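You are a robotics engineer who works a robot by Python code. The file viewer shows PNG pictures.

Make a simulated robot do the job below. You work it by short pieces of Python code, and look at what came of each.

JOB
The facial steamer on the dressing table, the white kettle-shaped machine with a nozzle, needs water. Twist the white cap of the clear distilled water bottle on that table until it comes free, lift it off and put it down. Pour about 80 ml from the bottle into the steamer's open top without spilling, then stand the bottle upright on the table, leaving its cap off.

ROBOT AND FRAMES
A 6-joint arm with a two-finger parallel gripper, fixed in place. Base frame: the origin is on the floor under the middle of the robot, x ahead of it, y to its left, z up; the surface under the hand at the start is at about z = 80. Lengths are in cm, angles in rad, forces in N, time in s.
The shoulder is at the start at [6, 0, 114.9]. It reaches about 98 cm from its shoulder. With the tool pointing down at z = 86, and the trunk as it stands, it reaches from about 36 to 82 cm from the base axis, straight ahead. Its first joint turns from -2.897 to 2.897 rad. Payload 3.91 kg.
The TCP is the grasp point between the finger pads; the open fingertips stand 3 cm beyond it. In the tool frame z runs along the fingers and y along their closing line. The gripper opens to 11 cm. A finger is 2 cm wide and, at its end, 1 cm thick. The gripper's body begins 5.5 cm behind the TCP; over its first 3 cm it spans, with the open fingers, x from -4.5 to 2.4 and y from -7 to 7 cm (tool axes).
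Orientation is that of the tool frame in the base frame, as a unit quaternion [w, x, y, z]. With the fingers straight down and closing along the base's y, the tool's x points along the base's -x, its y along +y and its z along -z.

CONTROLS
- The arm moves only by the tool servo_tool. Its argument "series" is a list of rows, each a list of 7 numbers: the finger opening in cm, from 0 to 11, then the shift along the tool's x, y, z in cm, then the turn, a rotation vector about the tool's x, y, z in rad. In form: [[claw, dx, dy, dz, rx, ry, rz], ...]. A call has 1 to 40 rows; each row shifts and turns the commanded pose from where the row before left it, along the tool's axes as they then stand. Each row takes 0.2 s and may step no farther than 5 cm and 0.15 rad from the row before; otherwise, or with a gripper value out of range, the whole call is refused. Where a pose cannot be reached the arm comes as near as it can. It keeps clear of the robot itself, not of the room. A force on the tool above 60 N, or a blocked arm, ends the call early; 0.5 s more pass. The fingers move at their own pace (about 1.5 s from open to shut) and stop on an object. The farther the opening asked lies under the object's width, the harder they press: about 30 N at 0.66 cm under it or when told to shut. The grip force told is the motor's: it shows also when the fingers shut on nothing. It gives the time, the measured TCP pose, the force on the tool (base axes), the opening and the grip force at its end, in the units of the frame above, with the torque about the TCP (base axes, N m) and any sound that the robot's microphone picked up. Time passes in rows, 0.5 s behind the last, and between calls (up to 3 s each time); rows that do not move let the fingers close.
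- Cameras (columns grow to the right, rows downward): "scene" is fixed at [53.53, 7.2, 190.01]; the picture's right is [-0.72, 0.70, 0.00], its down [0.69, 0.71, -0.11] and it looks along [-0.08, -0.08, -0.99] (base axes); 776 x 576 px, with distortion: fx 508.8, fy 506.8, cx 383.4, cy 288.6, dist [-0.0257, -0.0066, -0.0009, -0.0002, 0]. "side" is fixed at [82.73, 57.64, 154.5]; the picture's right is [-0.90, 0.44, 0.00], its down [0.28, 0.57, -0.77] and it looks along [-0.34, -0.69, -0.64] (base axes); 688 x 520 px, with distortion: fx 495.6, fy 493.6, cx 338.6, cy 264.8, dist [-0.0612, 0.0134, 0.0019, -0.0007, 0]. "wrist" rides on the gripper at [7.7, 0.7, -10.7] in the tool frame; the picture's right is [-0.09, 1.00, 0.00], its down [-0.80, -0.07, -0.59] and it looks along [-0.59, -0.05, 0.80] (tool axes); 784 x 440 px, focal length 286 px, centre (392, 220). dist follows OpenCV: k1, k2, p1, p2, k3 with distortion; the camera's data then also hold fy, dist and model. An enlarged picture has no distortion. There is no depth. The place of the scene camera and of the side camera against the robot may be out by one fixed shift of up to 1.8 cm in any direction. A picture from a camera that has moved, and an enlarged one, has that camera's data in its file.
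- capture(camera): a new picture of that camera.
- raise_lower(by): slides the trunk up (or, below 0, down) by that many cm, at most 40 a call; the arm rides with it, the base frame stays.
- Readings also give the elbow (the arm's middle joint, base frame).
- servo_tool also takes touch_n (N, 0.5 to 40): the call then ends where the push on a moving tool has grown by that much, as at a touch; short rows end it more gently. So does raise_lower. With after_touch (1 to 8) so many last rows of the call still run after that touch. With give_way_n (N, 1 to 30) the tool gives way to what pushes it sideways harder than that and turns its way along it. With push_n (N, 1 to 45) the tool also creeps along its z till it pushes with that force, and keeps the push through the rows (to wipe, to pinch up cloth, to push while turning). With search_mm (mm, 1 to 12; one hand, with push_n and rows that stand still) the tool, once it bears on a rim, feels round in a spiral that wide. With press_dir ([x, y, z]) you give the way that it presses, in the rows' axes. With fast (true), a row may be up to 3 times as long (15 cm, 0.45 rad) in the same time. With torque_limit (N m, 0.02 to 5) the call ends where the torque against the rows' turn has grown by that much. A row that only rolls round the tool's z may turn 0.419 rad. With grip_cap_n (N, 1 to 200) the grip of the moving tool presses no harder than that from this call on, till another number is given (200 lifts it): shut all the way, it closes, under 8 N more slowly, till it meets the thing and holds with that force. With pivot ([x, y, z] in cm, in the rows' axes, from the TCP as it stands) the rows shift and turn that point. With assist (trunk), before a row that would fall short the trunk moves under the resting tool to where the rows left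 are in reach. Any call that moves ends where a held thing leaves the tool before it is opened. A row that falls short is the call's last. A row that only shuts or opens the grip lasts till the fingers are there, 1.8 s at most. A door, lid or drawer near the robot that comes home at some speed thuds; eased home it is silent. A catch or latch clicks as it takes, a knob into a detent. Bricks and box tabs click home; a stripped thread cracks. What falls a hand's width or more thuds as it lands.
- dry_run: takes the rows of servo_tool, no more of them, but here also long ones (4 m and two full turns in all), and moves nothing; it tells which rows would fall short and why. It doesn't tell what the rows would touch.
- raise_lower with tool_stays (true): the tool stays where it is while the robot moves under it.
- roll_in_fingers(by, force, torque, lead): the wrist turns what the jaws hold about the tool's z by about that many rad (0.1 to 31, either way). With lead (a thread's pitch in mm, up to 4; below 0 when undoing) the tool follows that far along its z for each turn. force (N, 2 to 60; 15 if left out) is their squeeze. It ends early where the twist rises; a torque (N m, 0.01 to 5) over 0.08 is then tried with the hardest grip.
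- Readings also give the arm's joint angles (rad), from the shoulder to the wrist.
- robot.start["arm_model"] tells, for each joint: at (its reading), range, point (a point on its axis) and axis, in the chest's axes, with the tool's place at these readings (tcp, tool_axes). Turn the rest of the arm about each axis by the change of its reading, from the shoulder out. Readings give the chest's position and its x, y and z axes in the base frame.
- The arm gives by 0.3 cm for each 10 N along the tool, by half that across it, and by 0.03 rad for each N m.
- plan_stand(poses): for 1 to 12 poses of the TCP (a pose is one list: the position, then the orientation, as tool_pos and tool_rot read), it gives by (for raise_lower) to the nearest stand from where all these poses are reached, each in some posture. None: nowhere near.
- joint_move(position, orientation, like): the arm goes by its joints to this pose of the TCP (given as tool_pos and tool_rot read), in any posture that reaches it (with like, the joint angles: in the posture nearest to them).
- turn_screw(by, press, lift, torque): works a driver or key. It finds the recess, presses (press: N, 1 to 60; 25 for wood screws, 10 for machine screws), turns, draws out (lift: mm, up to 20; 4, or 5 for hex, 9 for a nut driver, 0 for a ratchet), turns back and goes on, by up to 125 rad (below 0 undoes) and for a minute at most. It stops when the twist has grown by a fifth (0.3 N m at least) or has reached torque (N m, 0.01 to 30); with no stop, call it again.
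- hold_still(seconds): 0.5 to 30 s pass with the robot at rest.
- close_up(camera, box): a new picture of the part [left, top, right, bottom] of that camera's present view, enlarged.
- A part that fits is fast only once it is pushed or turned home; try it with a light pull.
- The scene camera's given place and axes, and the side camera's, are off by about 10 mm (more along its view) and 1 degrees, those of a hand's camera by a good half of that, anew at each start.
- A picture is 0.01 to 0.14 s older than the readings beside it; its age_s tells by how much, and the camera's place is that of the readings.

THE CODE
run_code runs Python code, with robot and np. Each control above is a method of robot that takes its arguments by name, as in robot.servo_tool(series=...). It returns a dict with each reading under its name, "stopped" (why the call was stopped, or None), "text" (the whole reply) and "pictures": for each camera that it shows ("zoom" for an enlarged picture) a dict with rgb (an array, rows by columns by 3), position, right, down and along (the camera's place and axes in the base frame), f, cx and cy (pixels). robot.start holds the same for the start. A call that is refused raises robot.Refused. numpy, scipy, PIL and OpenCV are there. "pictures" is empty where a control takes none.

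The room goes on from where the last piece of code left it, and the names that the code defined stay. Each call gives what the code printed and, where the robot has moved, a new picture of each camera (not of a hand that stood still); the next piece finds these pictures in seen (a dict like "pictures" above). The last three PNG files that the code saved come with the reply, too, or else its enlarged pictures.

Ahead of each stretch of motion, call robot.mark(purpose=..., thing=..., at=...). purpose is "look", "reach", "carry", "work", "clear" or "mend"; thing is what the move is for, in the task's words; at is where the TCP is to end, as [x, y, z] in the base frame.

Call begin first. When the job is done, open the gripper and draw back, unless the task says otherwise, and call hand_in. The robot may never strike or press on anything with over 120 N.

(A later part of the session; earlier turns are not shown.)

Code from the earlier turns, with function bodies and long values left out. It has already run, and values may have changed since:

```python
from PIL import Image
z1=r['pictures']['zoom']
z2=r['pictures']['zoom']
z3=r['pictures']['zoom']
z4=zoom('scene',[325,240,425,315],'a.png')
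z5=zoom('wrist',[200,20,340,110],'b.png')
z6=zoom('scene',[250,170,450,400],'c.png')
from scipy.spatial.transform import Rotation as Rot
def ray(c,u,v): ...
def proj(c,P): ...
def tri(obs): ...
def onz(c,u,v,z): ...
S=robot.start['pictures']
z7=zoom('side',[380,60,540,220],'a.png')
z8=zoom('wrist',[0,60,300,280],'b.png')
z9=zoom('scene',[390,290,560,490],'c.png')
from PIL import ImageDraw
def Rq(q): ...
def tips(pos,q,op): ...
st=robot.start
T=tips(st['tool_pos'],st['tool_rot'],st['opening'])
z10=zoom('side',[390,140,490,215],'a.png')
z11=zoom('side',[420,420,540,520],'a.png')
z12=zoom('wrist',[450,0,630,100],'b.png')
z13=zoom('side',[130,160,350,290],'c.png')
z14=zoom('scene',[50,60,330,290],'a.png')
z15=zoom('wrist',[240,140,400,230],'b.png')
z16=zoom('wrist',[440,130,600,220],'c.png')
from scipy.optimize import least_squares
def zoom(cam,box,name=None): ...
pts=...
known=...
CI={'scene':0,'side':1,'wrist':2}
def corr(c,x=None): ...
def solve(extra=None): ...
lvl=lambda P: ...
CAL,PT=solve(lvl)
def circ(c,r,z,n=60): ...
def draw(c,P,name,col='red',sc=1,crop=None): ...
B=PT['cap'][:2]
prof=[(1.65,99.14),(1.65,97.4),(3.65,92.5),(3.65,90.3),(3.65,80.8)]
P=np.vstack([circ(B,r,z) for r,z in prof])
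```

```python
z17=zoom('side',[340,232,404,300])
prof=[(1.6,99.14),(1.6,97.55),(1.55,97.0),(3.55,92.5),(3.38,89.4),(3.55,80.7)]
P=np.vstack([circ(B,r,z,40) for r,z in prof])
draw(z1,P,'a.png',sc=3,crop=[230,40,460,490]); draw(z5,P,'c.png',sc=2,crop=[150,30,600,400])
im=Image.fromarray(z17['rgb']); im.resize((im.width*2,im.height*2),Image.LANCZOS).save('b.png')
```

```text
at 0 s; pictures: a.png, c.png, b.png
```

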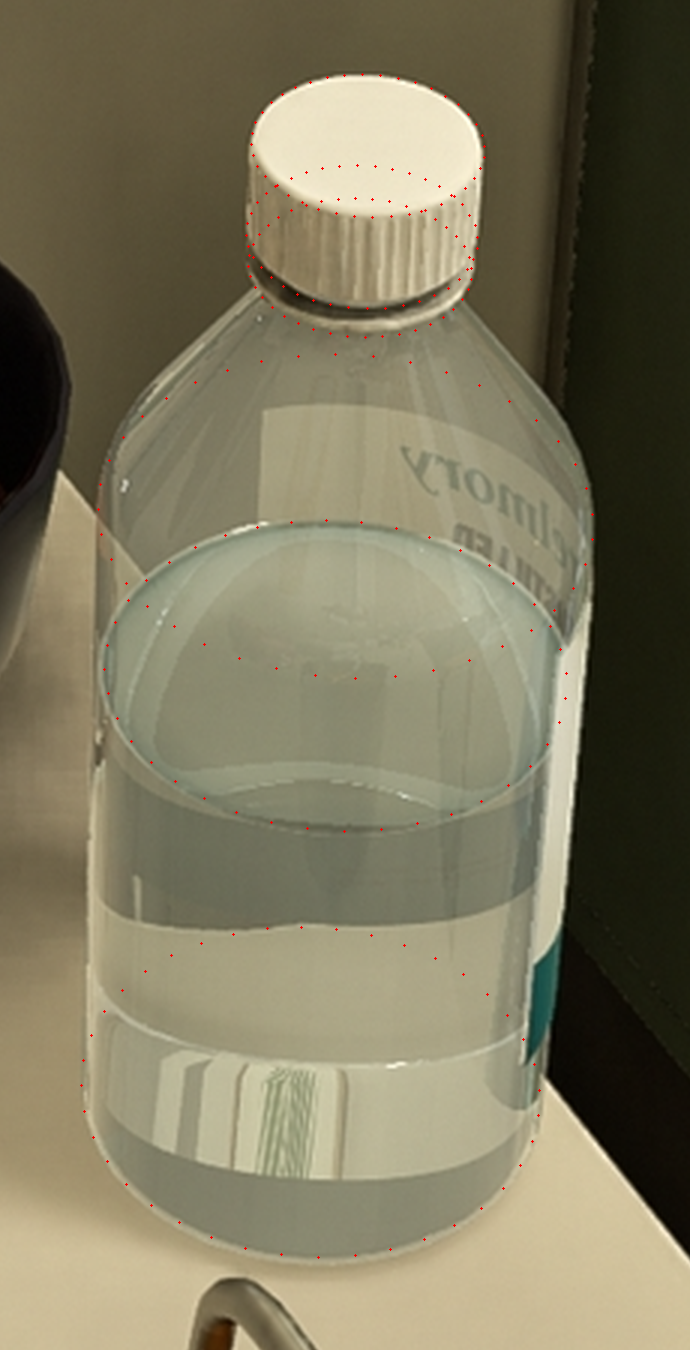

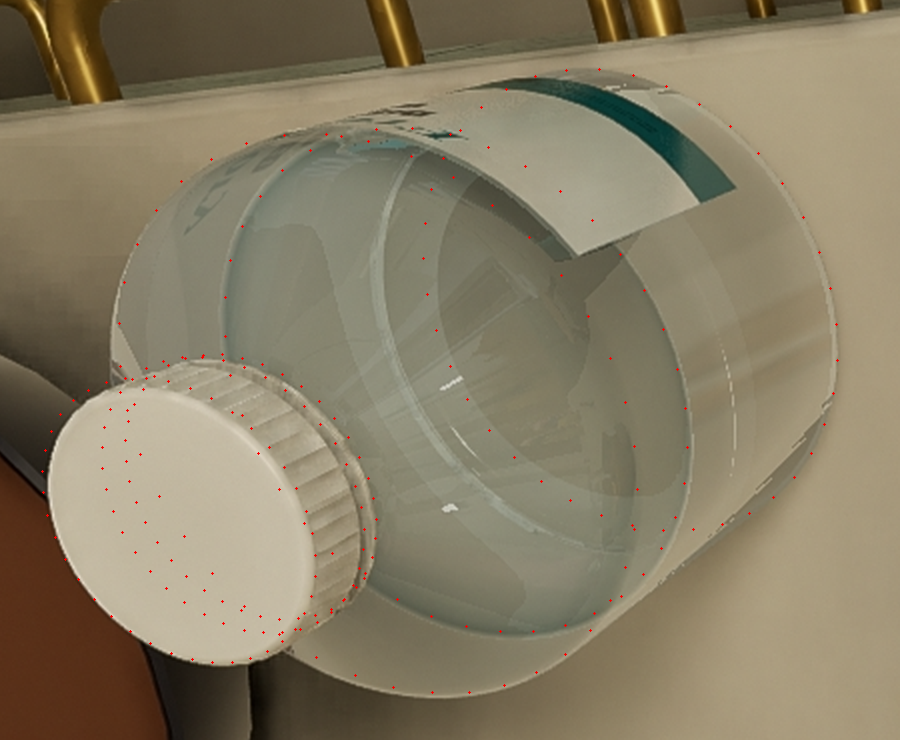

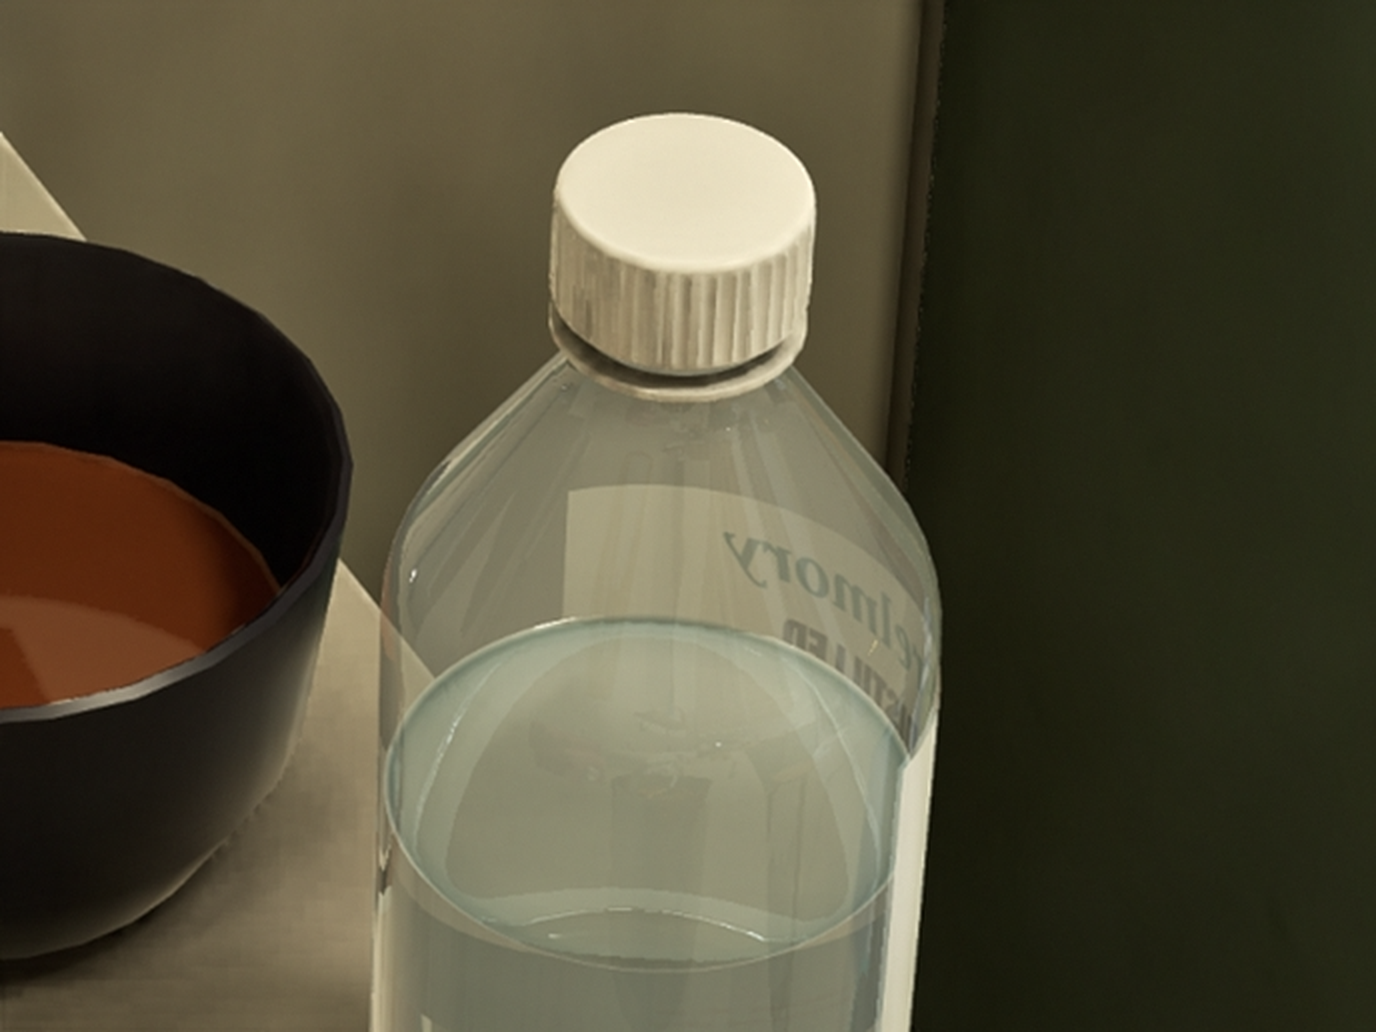

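```python
def ctri(obs): return tri([(corr(c),u,v) for c,u,v in obs])
def conz(c,u,v,z): return onz(corr(c),u,v,z)
def fitcirc(obs,x0,fix={}):
    # obs: (cam,[(u,v)..]); x=(cx,cy,z,r)
    def res(x):
        r=[]
        for c,L in obs:
            cc=corr(c); Q=proj(cc,circ(x[:2],x[3],x[2],720)); D=np.linalg.norm(np.r_[x[:3]]-cc['position'])
            for p in L:
                i=np.argmin(np.linalg.norm(Q-p,axis=1)); t=Q[(i+1)%720]-Q[i-1]; t/=np.linalg.norm(t); e=np.array(p)-Q[i]
                r.append((t[0]*e[1]-t[1]*e[0])/c['f']*D)
        for k,v in fix.items(): r.append((x[k]-v)*100)
        return r
    s=least_squares(res,x0); return s.x.round(2),np.abs(s.fun).max().round(3)
print('steamer inner',fitcirc([(z2,[(216,160),(250,113),(315,94),(370,101),(240,194),(290,204),(335,198)]),(z3,[(195,245),(230,160),(315,132),(385,163),(416,235),(385,315),(295,353),(220,318)])],[72,-21.5,96,4.2]))
print('bowl',fitcirc([(z1,[(25,170),(140,99),(253,165),(140,243),(60,118),(60,222)]),(z6,[(238,200),(305,135),(373,200),(305,267)])],[49,-16,87,5.5]))
print('pot',fitcirc([(S['side'],[(344,358),(372,337),(399,358),(372,380)]),(z6,[(447,478),(507,418),(567,478),(507,538)])],[52,12,87,5]))
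print('pot handle',ctri([(S['side'],371,338),(z6,505,477)]))
print('pink',fitcirc([(S['side'],[(208,385),(255,349),(303,381),(255,422)]),(S['scene'],[(280,437),(318,398),(357,438),(318,478)])],[72,12,90,7]))
print('shelf corner',ctri([(S['side'],113,187),(S['scene'],132,417)]))
for u,v in[(470,192),(583,290)]: print('chest',conz(S['side'],u,v,99))
for u,v in[(455,150),(470,180),(520,225)]: print('chest',conz(S['scene'],u,v,99))
am=st['arm_model']; q0=np.array(am['at']); RNG=np.array(am['range']); PTS=np.array(am['point']); AX=np.array(am['axis'])
def fk(q,chest=114.86,all=False):
    R=np.eye(3);t=np.zeros(3);J=[]
    for i in range(7):
        J.append(R@PTS[i]+t+[0,0,chest])
        if i==2: continue
        Ri=Rot.from_rotvec(AX[i]/np.linalg.norm(AX[i])*(q[i]-q0[i])).as_matrix(); ti=PTS[i]-Ri@PTS[i]
        t=R@ti+t; R=R@Ri
    p=R@np.array(am['tcp'])+t+[0,0,chest]; RR=R@np.array(am['tool_axes']).T
    return (p,RR,np.array(J)) if all else (p,RR)
IDX=[0,1,3,4,5,6]
def ik(p,R,qs,chest=114.86):
    def res(x):
        q=np.zeros(7);q[IDX]=x; a,b=fk(q,chest); return np.r_[(a-p)/20,Rot.from_matrix(b@R.T).as_rotvec()]
    s=least_squares(res,np.array(qs)[IDX],method='lm'); q=np.zeros(7);q[IDX]=s.x; return q,np.abs(s.fun).max()
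def Rside(head,pitch):
    h,p=np.radians([head,pitch]); z=np.array([np.cos(h)*np.cos(p),np.sin(h)*np.cos(p),-np.sin(p)]); x=np.array([np.cos(h)*np.sin(p),np.sin(h)*np.sin(p),np.cos(p)]); return np.c_[x,np.cross(z,x),z]
def Rdown(yaw): return Rot.from_euler('z',yaw).as_matrix()@np.diag([-1.,1,-1])
def quat(R): x,y,z,w=Rot.from_matrix(R).as_quat(); return [w,x,y,z]
np.set_printoptions(suppress=True,precision=3,linewidth=160)
for ch in(114.86,105,95):
  for head in(-20,-40,-60):
    for pit in(0,15,25):
        q,e=ik(np.r_[B,88.5],Rside(head,pit),[-.3,.3,0,2.4,-2,1.5,0],ch); print(ch,head,pit,q,round(e,4),fk(q,ch,True)[2][5])
```

```text
steamer inner (array([ 71.93, -21.37,  96.08,   4.27]), np.float64(0.09))
bowl (array([ 47.94, -16.66,  86.53,   5.51]), np.float64(0.086))
pot (array([51.8 , 10.96, 86.84,  4.78]), np.float64(0.075))
pot handle (array([51.96, 10.64, 91.73]), [0.08, 0.08])
pink (array([72.44, 10.82, 91.81,  7.19]), np.float64(0.281))
shelf corner (array([ 83.58,  -9.63, 118.69]), [0.11, 0.11])
chest [ 16.03 -10.69  99.  ]
chest [18.31 22.7  99.  ]
chest [17.26 -9.8  99.  ]
chest [19.37 -3.8  99.  ]
chest [18.85  8.5  99.  ]
114.86 -20 0 [-0.178  1.363  0.     2.469 -2.496  2.153  0.393] 0.0 [24.971  3.407 88.498]
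114.86 -20 15 [-0.16   1.198  0.     2.573 -2.628  1.862  0.304] 0.0 [25.626  3.168 93.804]
114.86 -20 25 [-0.132  1.07   0.     2.616 -2.708  1.626  0.242] 0.0 [26.775  2.75  97.162]
114.86 -40 0 [-0.402  1.285  0.     2.373 -1.988  1.796  0.467] 0.0 [28.53   9.573 88.498]
114.86 -40 15 [-0.377  1.126  0.     2.472 -2.126  1.541  0.398] 0.0 [29.065  9.124 93.804]
114.86 -40 25 [-0.334  1.014  0.     2.517 -2.22   1.354  0.34 ] 0.0 [30.001  8.339 97.162]
114.86 -60 0 [-0.468  1.224  0.     2.223 -1.624  1.588  0.305] 0.0 [33.984 14.149 88.498]
114.86 -60 15 [-0.446  1.075  0.     2.319 -1.712  1.337  0.258] 0.0 [34.333 13.545 93.804]
114.86 -60 25 [-0.407  0.976  0.     2.368 -1.776  1.167  0.218] 0.0 [34.944 12.487 97.162]
105 -20 0 [-0.178  1.058  0.     2.673 -2.531  2.072  0.324] 0.0 [24.971  3.407 88.498]
105 -20 15 [-0.16   0.842  0.     2.743 -2.647  1.699  0.212] 0.0 [25.626  3.168 93.804]
105 -20 25 [-0.132  0.684  0.     2.755 -2.702  1.401  0.138] 0.0 [26.775  2.75  97.162]
105 -40 0 [-0.402  0.983  0.     2.558 -2.009  1.748  0.359] 0.0 [28.53   9.573 88.498]
105 -40 15 [-0.377  0.791  0.     2.622 -2.113  1.444  0.24 ] 0.0 [29.065  9.124 93.804]
105 -40 25 [-0.334  0.66   0.     2.64  -2.165  1.22   0.144] 0.0 [30.001  8.339 97.162]
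105 -60 0 [-0.468  0.94   0.     2.389 -1.625  1.581  0.187] 0.0 [33.984 14.149 88.498]
105 -60 15 [-0.446  0.774  0.     2.449 -1.67   1.316  0.084] 0.0 [34.333 13.545 93.804]
105 -60 25 [-0.407  0.666  0.     2.474 -1.686  1.134 -0.003] 0.0 [34.944 12.487 97.162]
95 -20 0 [-0.178  0.638  0.     2.811 -2.594  1.835  0.158] 0.0 [24.971  3.407 88.498]
95 -20 15 [-0.16   0.37   0.     2.822 -2.638  1.353  0.025] 0.0 [25.627  3.168 93.804]
95 -20 25 [-0.132  0.214  0.     2.791 -2.625  1.015 -0.074] 0.0 [26.775  2.751 97.162]
95 -40 0 [-0.402  0.609  0.     2.674 -2.038  1.635  0.127] 0.0 [28.53   9.573 88.498]
95 -40 15 [-0.377  0.394  0.     2.688 -2.052  1.281 -0.055] 0.0 [29.065  9.124 93.804]
95 -40 25 [-0.334  0.267  0.     2.67  -2.013  1.037 -0.205] 0.0 [30.001  8.339 97.162]
95 -60 0 [-0.468  0.621  0.     2.487 -1.626  1.569 -0.034] 0.0 [33.984 14.149 88.498]
95 -60 15 [-0.446  0.448  0.     2.504 -1.597  1.299 -0.196] 0.0 [34.334 13.545 93.804]
95 -60 25 [-0.407  0.344  0.     2.499 -1.544  1.121 -0.331] 0.0 [34.945 12.487 97.162]
at 0 s; pictures: none, as the robot has not moved
```

```python
last=robot.start
def cur(): return np.array(last['tool_pos']),Rq(last['tool_rot'])
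def show(r):
    global last; last=r
    print({k:r[k] for k in('stopped','clock','tool_pos','tool_rot','wrist_force','torque','opening','gripper_force','joint angles','chest position') if k in r})
    ex=[l for l in r['text'].split('\n') if l.split(':')[0] not in('clock','tool_pos','tool_rot','wrist_force','torque','opening','gripper_force','joint angles','chest position','elbow','chest axes','trunk travel left (down, up)')]
    if ex: print(ex)
    return r
def torows(poses,start=None):
    p,R=start if start else cur(); rows=[]
    for (g,p2,R2) in poses:
        rows.append([float(g)]+[float(a) for a in R.T@(p2-p)]+[float(a) for a in Rot.from_matrix(R.T@R2).as_rotvec()]); p,R=p2,R2
    return rows
def ease(n,k=0.25):
    t=(np.arange(n)+.5)/n; v=np.minimum(1,np.minimum(t,1-t)/k+.15); return np.cumsum(v)/v.sum()
def bez(P,s):
    P=[np.array(p,float) for p in P]
    while len(P)>1: P=[(1-s)*a+s*b for a,b in zip(P,P[1:])]
    return P[0]
YAW0=-2.94
p,R=cur(); tgt=np.r_[B,104.5]
poses=[(11-5*s,bez([p,np.r_[B,118],tgt],s),Rdown(YAW0*s)) for s in ease(24,.2)]
rows=torows(poses); print(np.abs(rows).max(0))
print(robot.dry_run(series=rows)['text'])
robot.mark(purpose='reach',thing='white cap of the distilled water bottle',at=[B[0],B[1],100.7])
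r=show(robot.servo_tool(series=rows))
w1=zoom('wrist',[300,90,500,260],'a.png'); s1=zoom('side',[330,200,420,280],'b.png')
```

```text
[10.938  0.874  1.502  1.238  0.     0.     0.143]
every row is in reach
{'stopped': None, 'clock': 5.5, 'tool_pos': [44.19, -3.5, 104.51], 'tool_rot': [-0.002, 0.995, 0.102, 0.001], 'wrist_force': [0.1, -0.6, -0.3], 'torque': [-0.03, -0.01, 0.0], 'opening': 6.02, 'gripper_force': 0.1, 'joint angles': [0.093, 0.25, 0.0, 2.264, 0.007, 0.628, 2.84], 'chest position': [0.02, 0.02, 114.86]}
["joints allow a turn about the tool's z of: [0.175, -5.76]"]
at 5 s; pictures: scene, wrist, side, a.png, b.png
```

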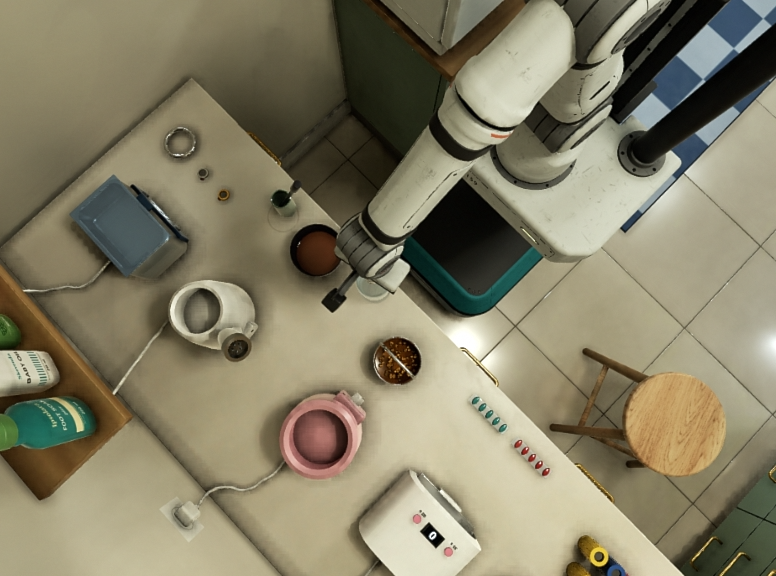

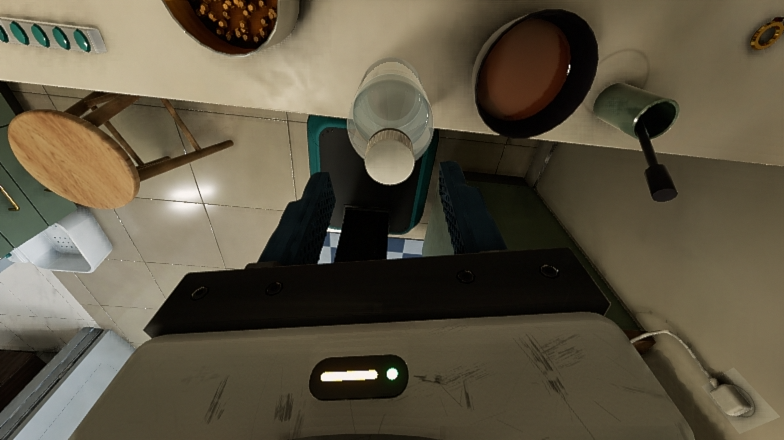

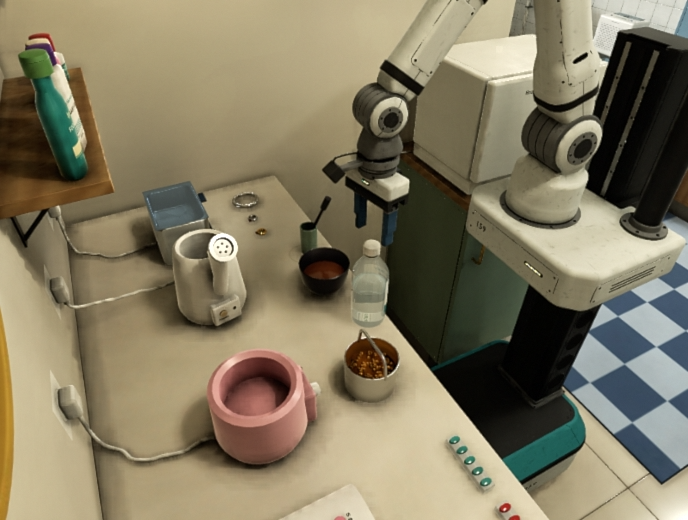

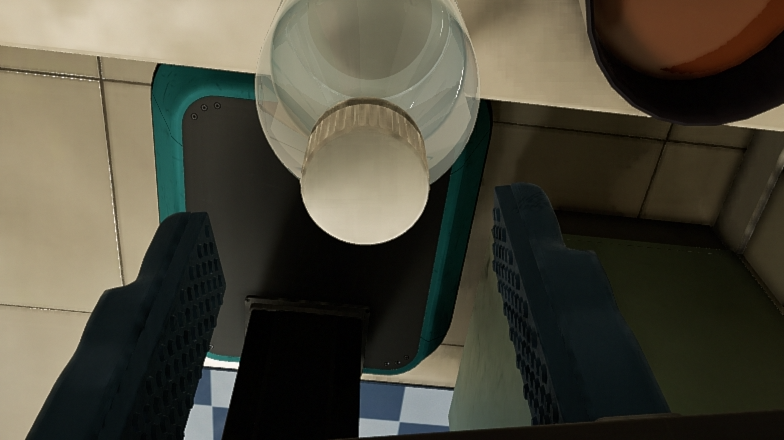

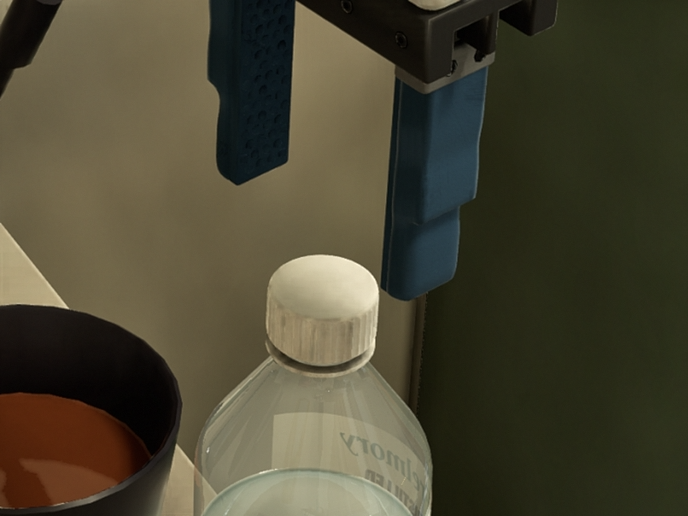

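```python
W1=seen['wrist']; W1['cam']='wrist'
T1=tips(last['tool_pos'],last['tool_rot'],last['opening'])
print(proj(corr(w1),T1),proj(corr(s1),T1))
print(proj(corr(W1),np.array([PT[k] for k in('gold','t1','t3','brush','cap')])))
P=np.vstack([T1]+[circ(B,r,z,40) for r,z in prof])
draw(w1,P,'a.png',sc=2); draw(s1,P,'b.png',sc=2,crop=[150,100,550,450])
```

```text
[[219.949 292.986]
 [199.642 214.685]
 [153.678 218.65 ]
 [177.125 296.407]
 [484.04  271.883]
 [483.621 190.192]
 [532.038 186.016]
 [528.983 268.292]] [[429.781 260.835]
 [376.027 287.756]
 [400.607 305.37 ]
 [454.463 278.071]
 [288.052 161.86 ]
 [234.95  186.661]
 [212.6   170.645]
 [265.587 146.173]]
[[762.879  37.692]
 [ 80.726  43.767]
 [ 39.48   38.732]
 [662.502 197.188]
 [385.197 165.328]]
at 5 s; pictures: a.png, b.png
```

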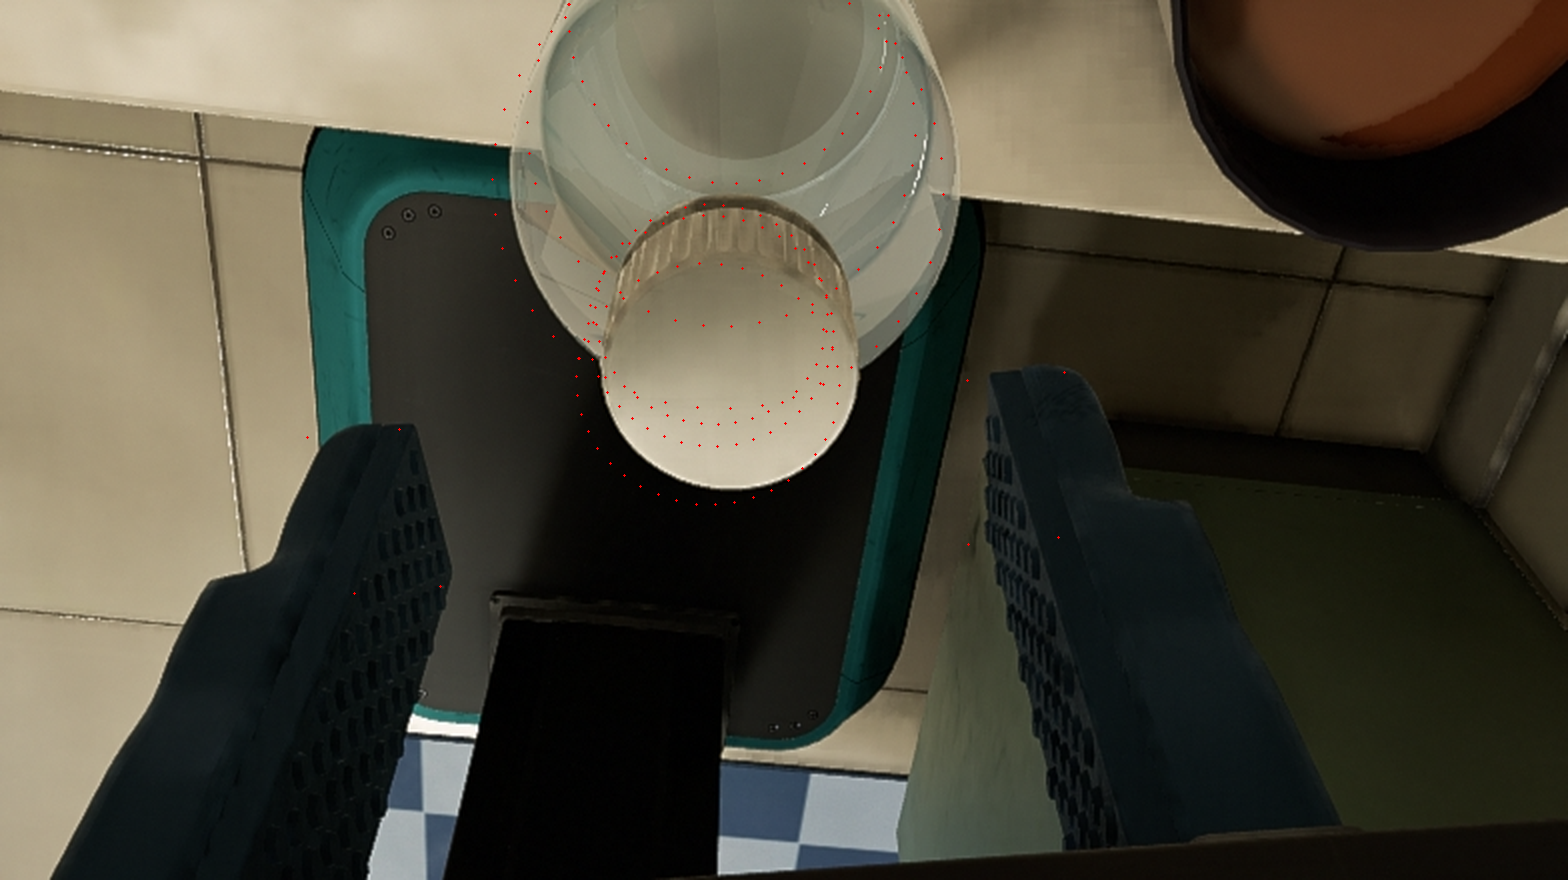

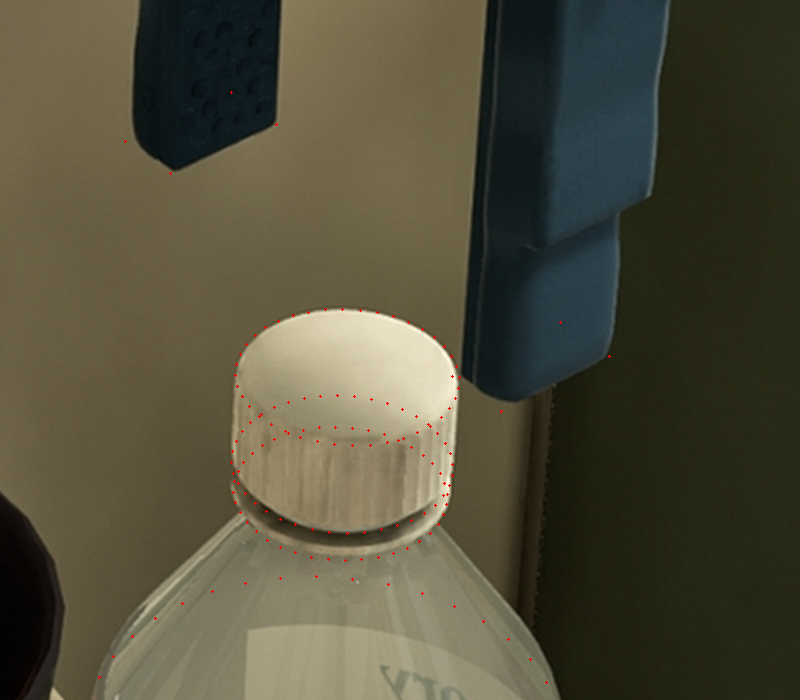

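```python
pts['cap']+=[(w1,365,184)]
pts['gold']+=[(W1,767,35)]
pts['t1']+=[(W1,83.5,40.5)]
pts['t3']+=[(W1,42,36)]
known+=[(w1,226,288,T1[0]),(w1,207,212,T1[1]),(w1,495,186,T1[5]),(s1,289,161,T1[4]),(s1,238,185,T1[5]),(s1,381,287,T1[1])]
CAL,PT=solve(lvl)
for c,rr in((S['wrist'],st),(w1,last),(W1,last)):
    R=Rq(rr['tool_rot']); print(R.T@(c['position']-rr['tool_pos']),R.T@c['right'],R.T@c['along'])
print(fitcirc([(w1,[(301,186),(429,186),(365,244.5),(320,226),(410,227)]),(s1,[(268,287),(324,254),(379,288),(323,320)]),(z4,[(305,258),(372,192),(440,258)])],[44.2,-3.6,99.1,1.6]))
P=np.vstack([T1]+[circ(PT['cap'],r,z+PT['cap'][2]-99.14,40) for r,z in prof])
draw(w1,P,'a.png',sc=2)
```

```text
cost 20.255526324778128 142 66
[[ 0.031  0.103  0.804  0.011  0.003 -0.004]
 [ 0.263 -0.258 -0.407 -0.008  0.002  0.001]
 [ 0.456  0.114 -0.567 -0.006 -0.005  0.003]] [-0.41  0.25 -0.01]
cap [44.36 -3.8  98.92] [0.04 0.03 0.09]
gold [ 54.12 -41.74  80.37] [0.13 0.23 0.21]
silver [ 54.1  -48.83  80.21] [0.15 0.28 0.25]
bangle [ 53.07 -57.73  80.46] [0.18 0.33 0.26]
corner [ 40.86 -67.72  80.04] [0.23 0.34 0.24]
brush [ 42.42 -26.64  95.65] [0.1  0.16 0.17]
nozzle [ 70.17 -10.09 102.8 ] [0.09 0.15 0.15]
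lidA [ 67.15 -55.33  91.39] [0.17 0.27 0.16]
lidB [ 78.88 -55.38  91.39] [0.17 0.3  0.16]
lidC [ 78.81 -37.54  91.39] [0.14 0.23 0.16]
t5 [45.93 36.29 81.28] [0.11 0.08 0.16]
t3 [45.92 32.28 81.27] [0.09 0.08 0.1 ]
r1 [45.89 40.77 81.22] [0.12 0.09 0.16]
r5 [45.86 48.75 81.24] [0.15 0.11 0.11]
t1 [45.95 28.3  81.24] [0.08 0.07 0.1 ]
[  7.63   0.58 -10.66] [-0.087  0.996  0.   ] [-0.592 -0.052  0.804]
[  7.745   0.803 -10.685] [-0.089  0.996 -0.001] [-0.591 -0.052  0.805]
[  7.745   0.803 -10.685] [-0.089  0.996 -0.001] [-0.591 -0.052  0.805]
(array([44.34, -3.77, 99.04,  1.57]), np.float64(0.086))
at 5 s; pictures: a.png
```

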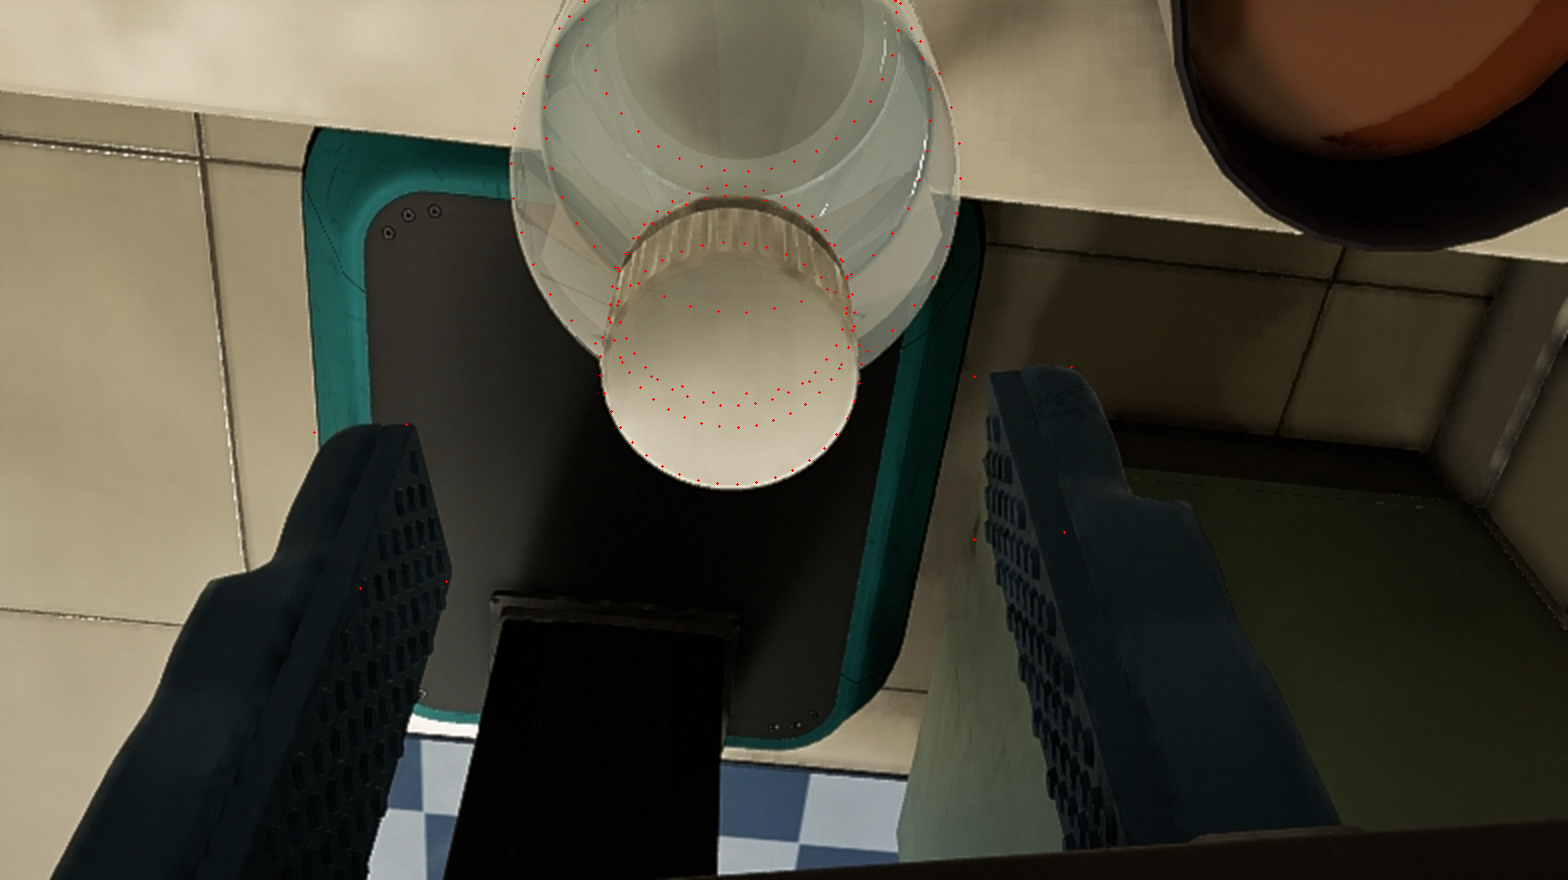

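```python
B=np.array([44.35,-3.77])
p,R=cur(); R=Rdown(YAW0); tgt=p+[0.13,-0.17,-3.92]
poses=[(6-1.4*s,bez([p,np.r_[tgt[:2],103],tgt],s),R) for s in ease(5,.3)]
rows=torows(poses,(p,R))+[[0,0,0,0,0,0,0]]*3
r=show(robot.servo_tool(series=rows))
w2=zoom('wrist',[280,60,500,300],'a.png'); s2=zoom('side',[320,220,420,335],'b.png'); s3=zoom('side',[345,225,400,270],'c.png')
```

```text
{'stopped': None, 'clock': 8.2, 'tool_pos': [44.45, -3.67, 100.56], 'tool_rot': [-0.002, 0.995, 0.102, -0.001], 'wrist_force': [-1.1, 0.1, -0.1], 'torque': [0.01, 0.05, 0.01], 'opening': 3.05, 'gripper_force': 29.7, 'joint angles': [0.098, 0.342, 0.0, 2.279, 0.007, 0.522, 2.834], 'chest position': [0.03, 0.02, 114.86]}
['mean force: [-0.16, 0.01, -0.02]', "joints allow a turn about the tool's z of: [0.175, -5.76]"]
at 8 s; pictures: scene, wrist, side, a.png, b.png, c.png
```

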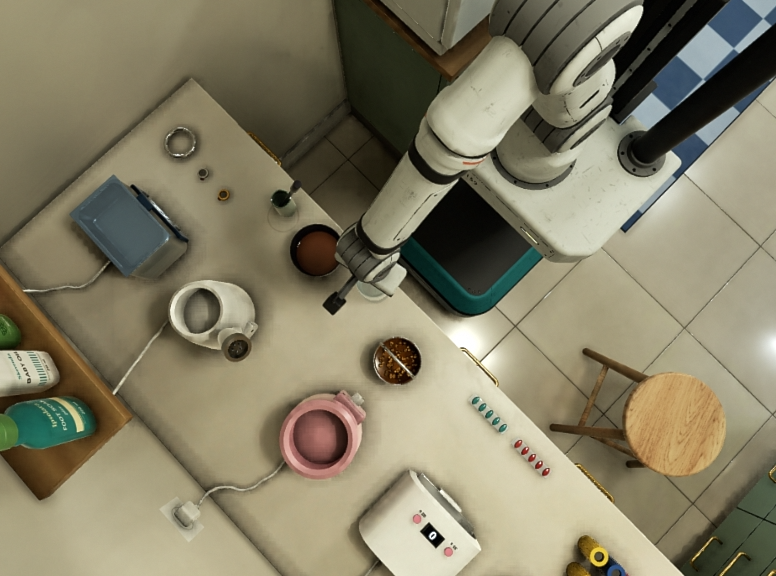

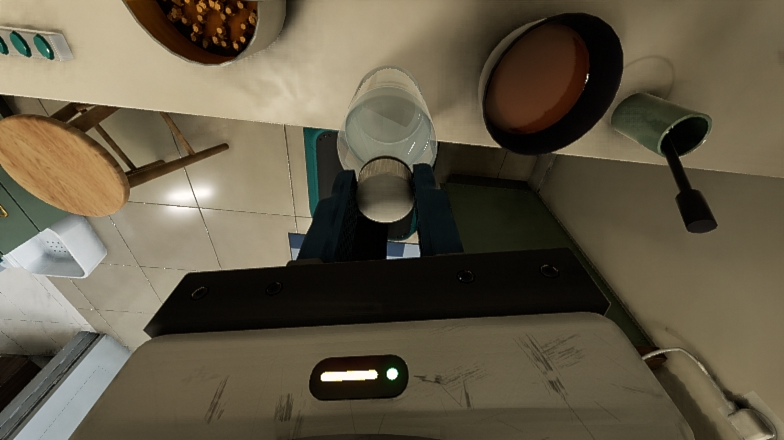

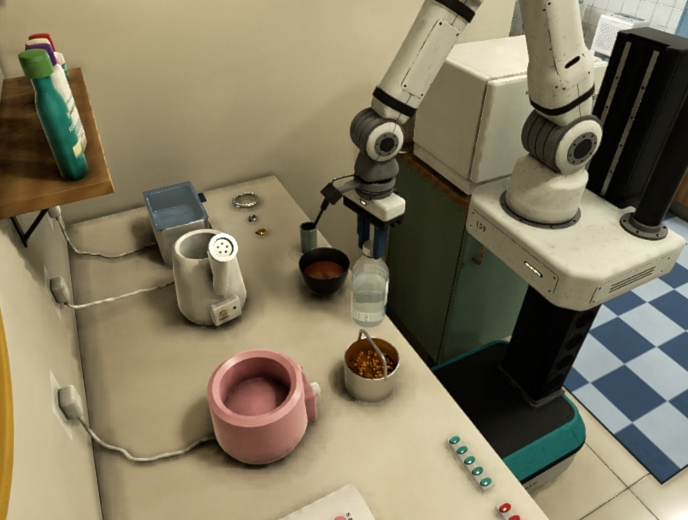

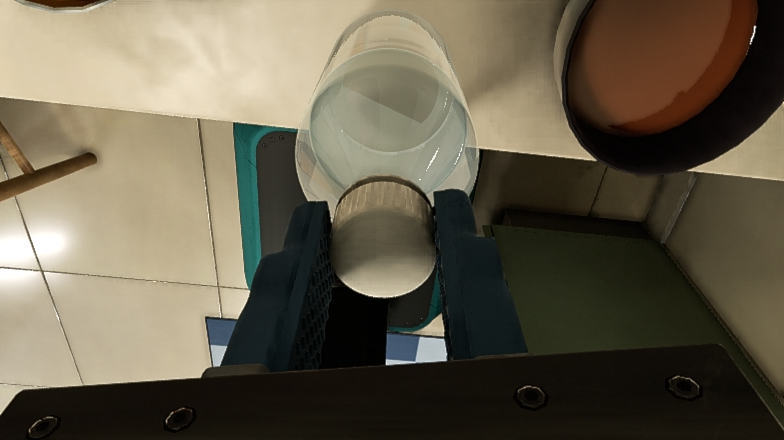

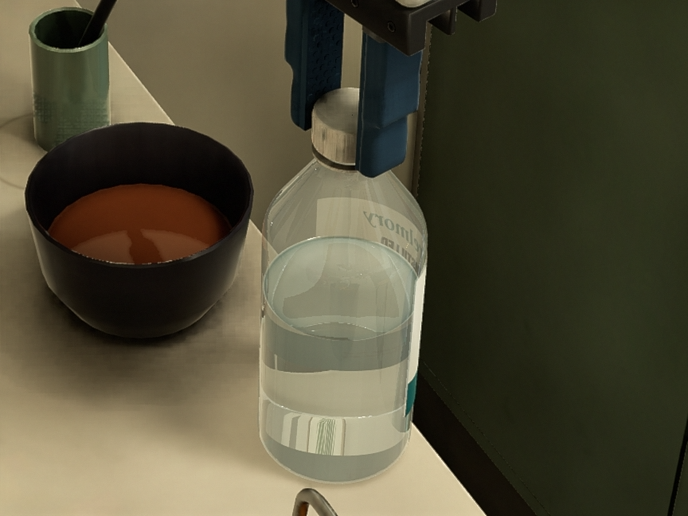

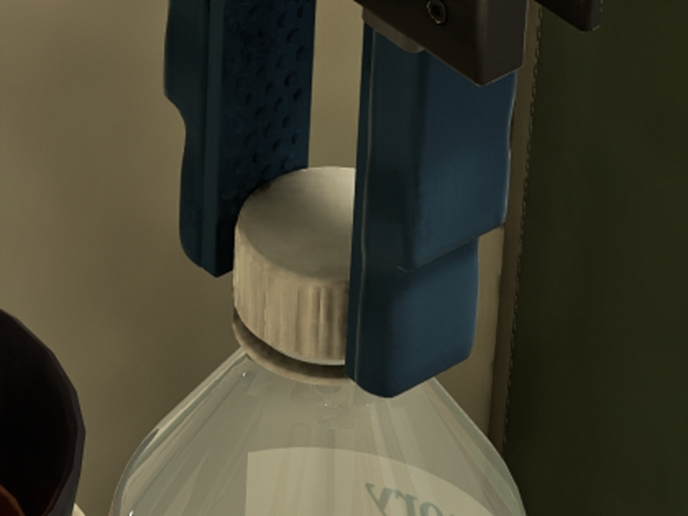

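```python
robot.mark(purpose='work',thing='white cap of the distilled water bottle',at=[B[0],B[1],100.6])
rows=[[0,0,0,0,0,0,0]]*4+[[0,0,0,0,0,0,-0.07]]*7
r=show(robot.servo_tool(series=rows,push_n=20))
s4=zoom('side',[320,220,420,335],'b.png'); s5=zoom('side',[345,225,400,270],'c.png')
```

```text
{'stopped': None, 'clock': 10.9, 'tool_pos': [44.45, -3.66, 100.55], 'tool_rot': [0.0, 0.943, 0.334, 0.001], 'wrist_force': [-0.3, -0.5, 21.2], 'torque': [0.01, 0.19, -0.23], 'opening': 3.05, 'gripper_force': 29.9, 'joint angles': [0.096, 0.346, 0.0, 2.278, 0.002, 0.518, 2.361], 'chest position': [-0.13, 0.09, 114.89]}
["joints allow a turn about the tool's z of: [0.524, -5.236]"]
at 11 s; pictures: scene, wrist, side, b.png, c.png
```

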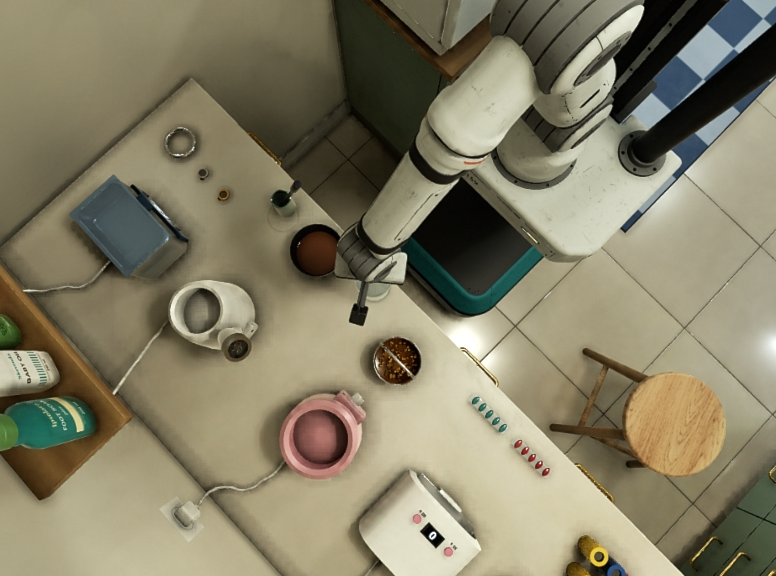

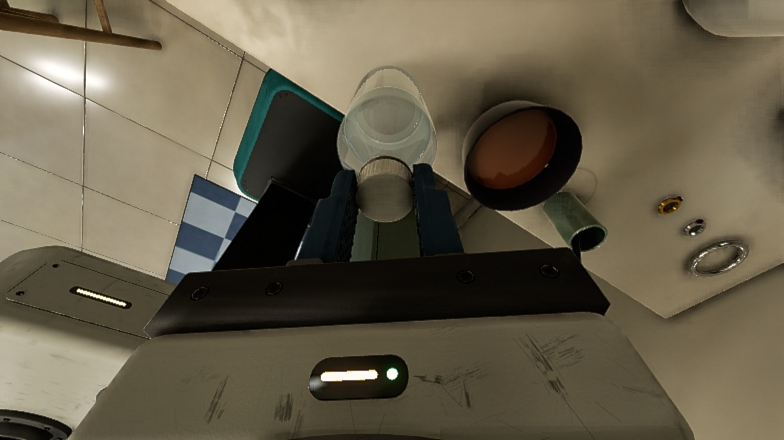

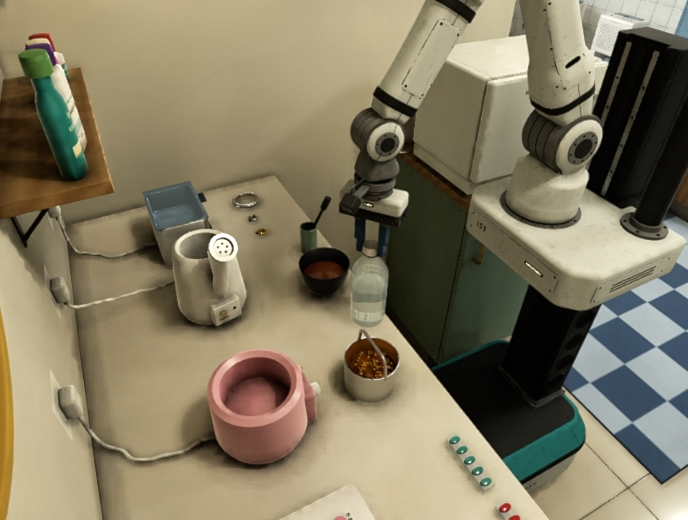

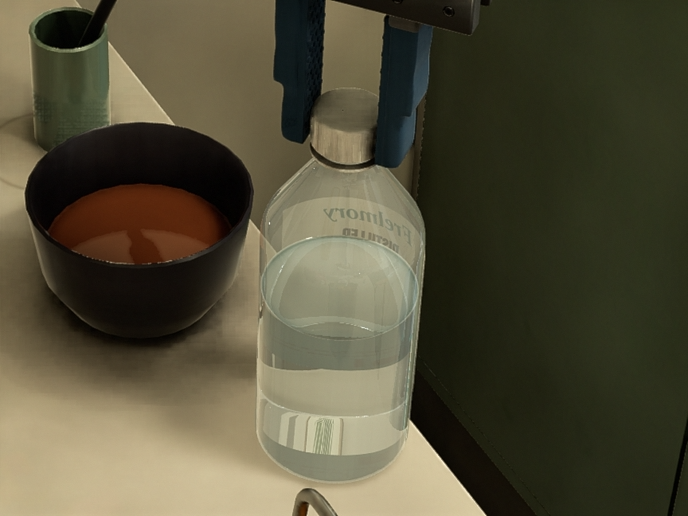

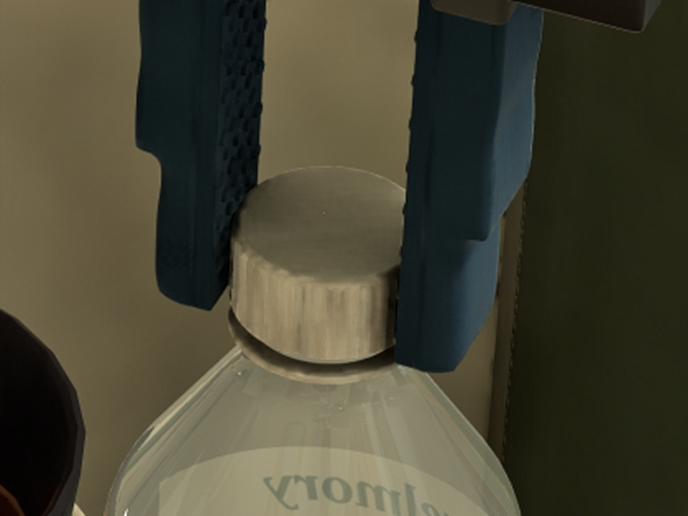

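```python
rows=[[0,0,0,0,0,0,0]]*3+[[0,0,0,0,0,0,-0.07]]*6
r=show(robot.servo_tool(series=rows,push_n=36))
s4=zoom('side',[320,220,420,335],'b.png'); s5=zoom('side',[345,225,400,270],'c.png')
```

```text
{'stopped': None, 'clock': 13.1, 'tool_pos': [44.4, -3.65, 100.52], 'tool_rot': [0.001, 0.852, 0.524, 0.004], 'wrist_force': [-2.7, 1.7, 35.8], 'torque': [0.06, 0.22, -0.13], 'opening': 3.05, 'gripper_force': 29.9, 'joint angles': [0.096, 0.346, 0.0, 2.279, 0.003, 0.51, 1.939], 'chest position': [-0.24, -0.0, 114.76]}
["joints allow a turn about the tool's z of: [1.047, -4.887]"]
at 13 s; pictures: scene, wrist, side, b.png, c.png
```

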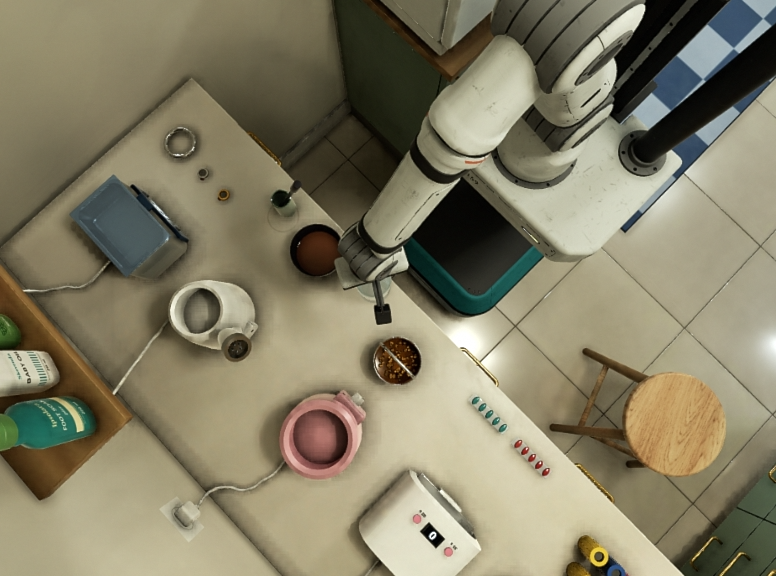

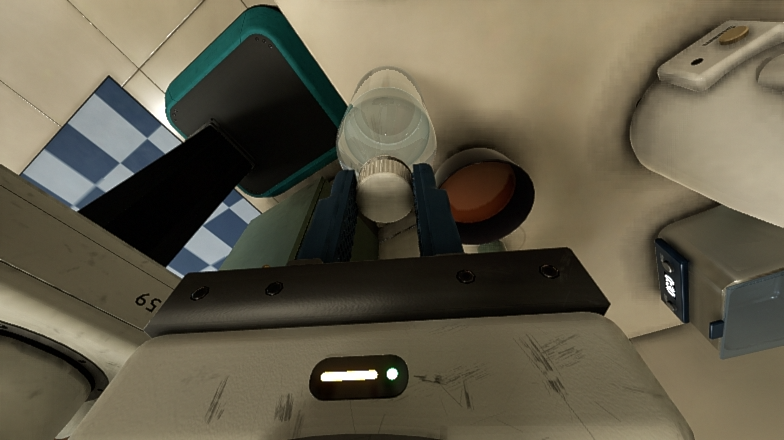

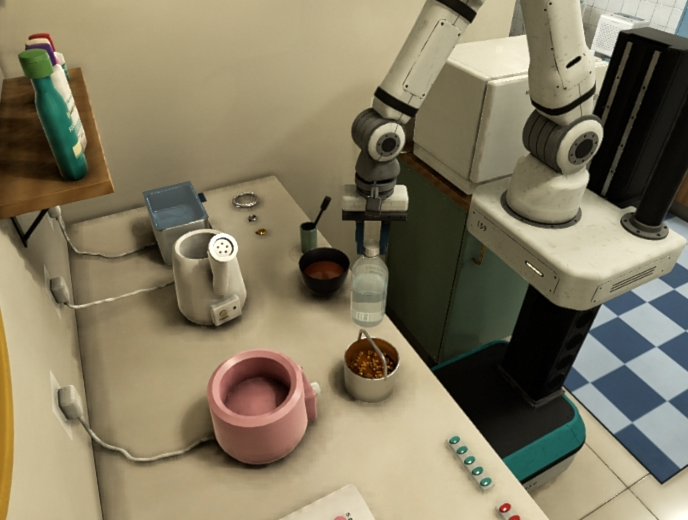

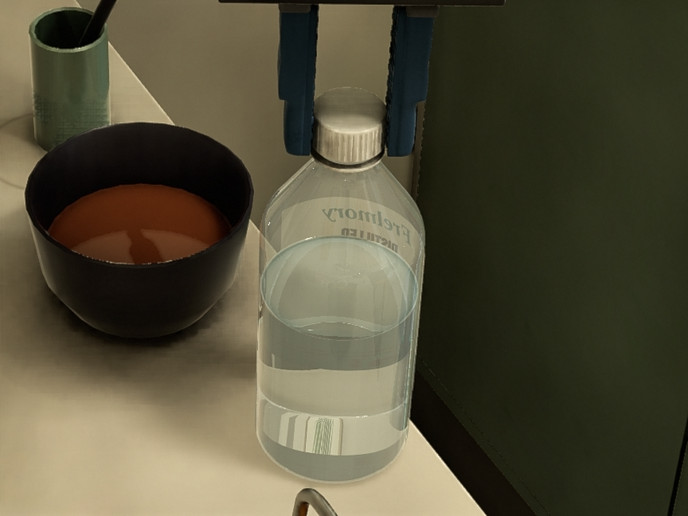

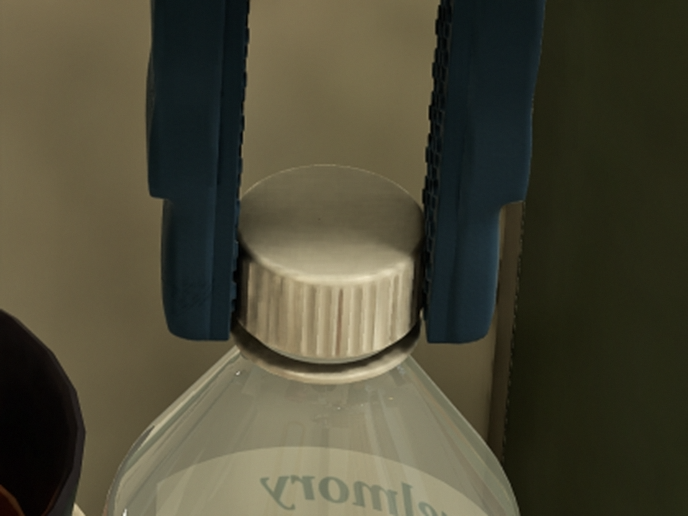

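```python
rows=[[0,0,0,0,0,0,-0.1]]+[[0,0,0,0,0,0,-0.2]]*15
r=show(robot.servo_tool(series=rows,push_n=12))
s4=zoom('side',[320,220,420,335],'b.png'); s6=zoom('side',[345,225,400,270],'c.png')
```

```text
{'stopped': None, 'clock': 16.9, 'tool_pos': [44.58, -3.72, 100.62], 'tool_rot': [0.002, -0.51, 0.86, -0.003], 'wrist_force': [1.6, -1.1, 12.2], 'torque': [-0.11, -0.04, -0.05], 'opening': 3.05, 'gripper_force': 30.2, 'joint angles': [0.096, 0.339, 0.0, 2.278, -0.003, 0.52, -1.162], 'chest position': [-0.01, -0.03, 114.88]}
["joints allow a turn about the tool's z of: [4.189, -1.745]"]
at 17 s; pictures: scene, wrist, side, b.png, c.png
```

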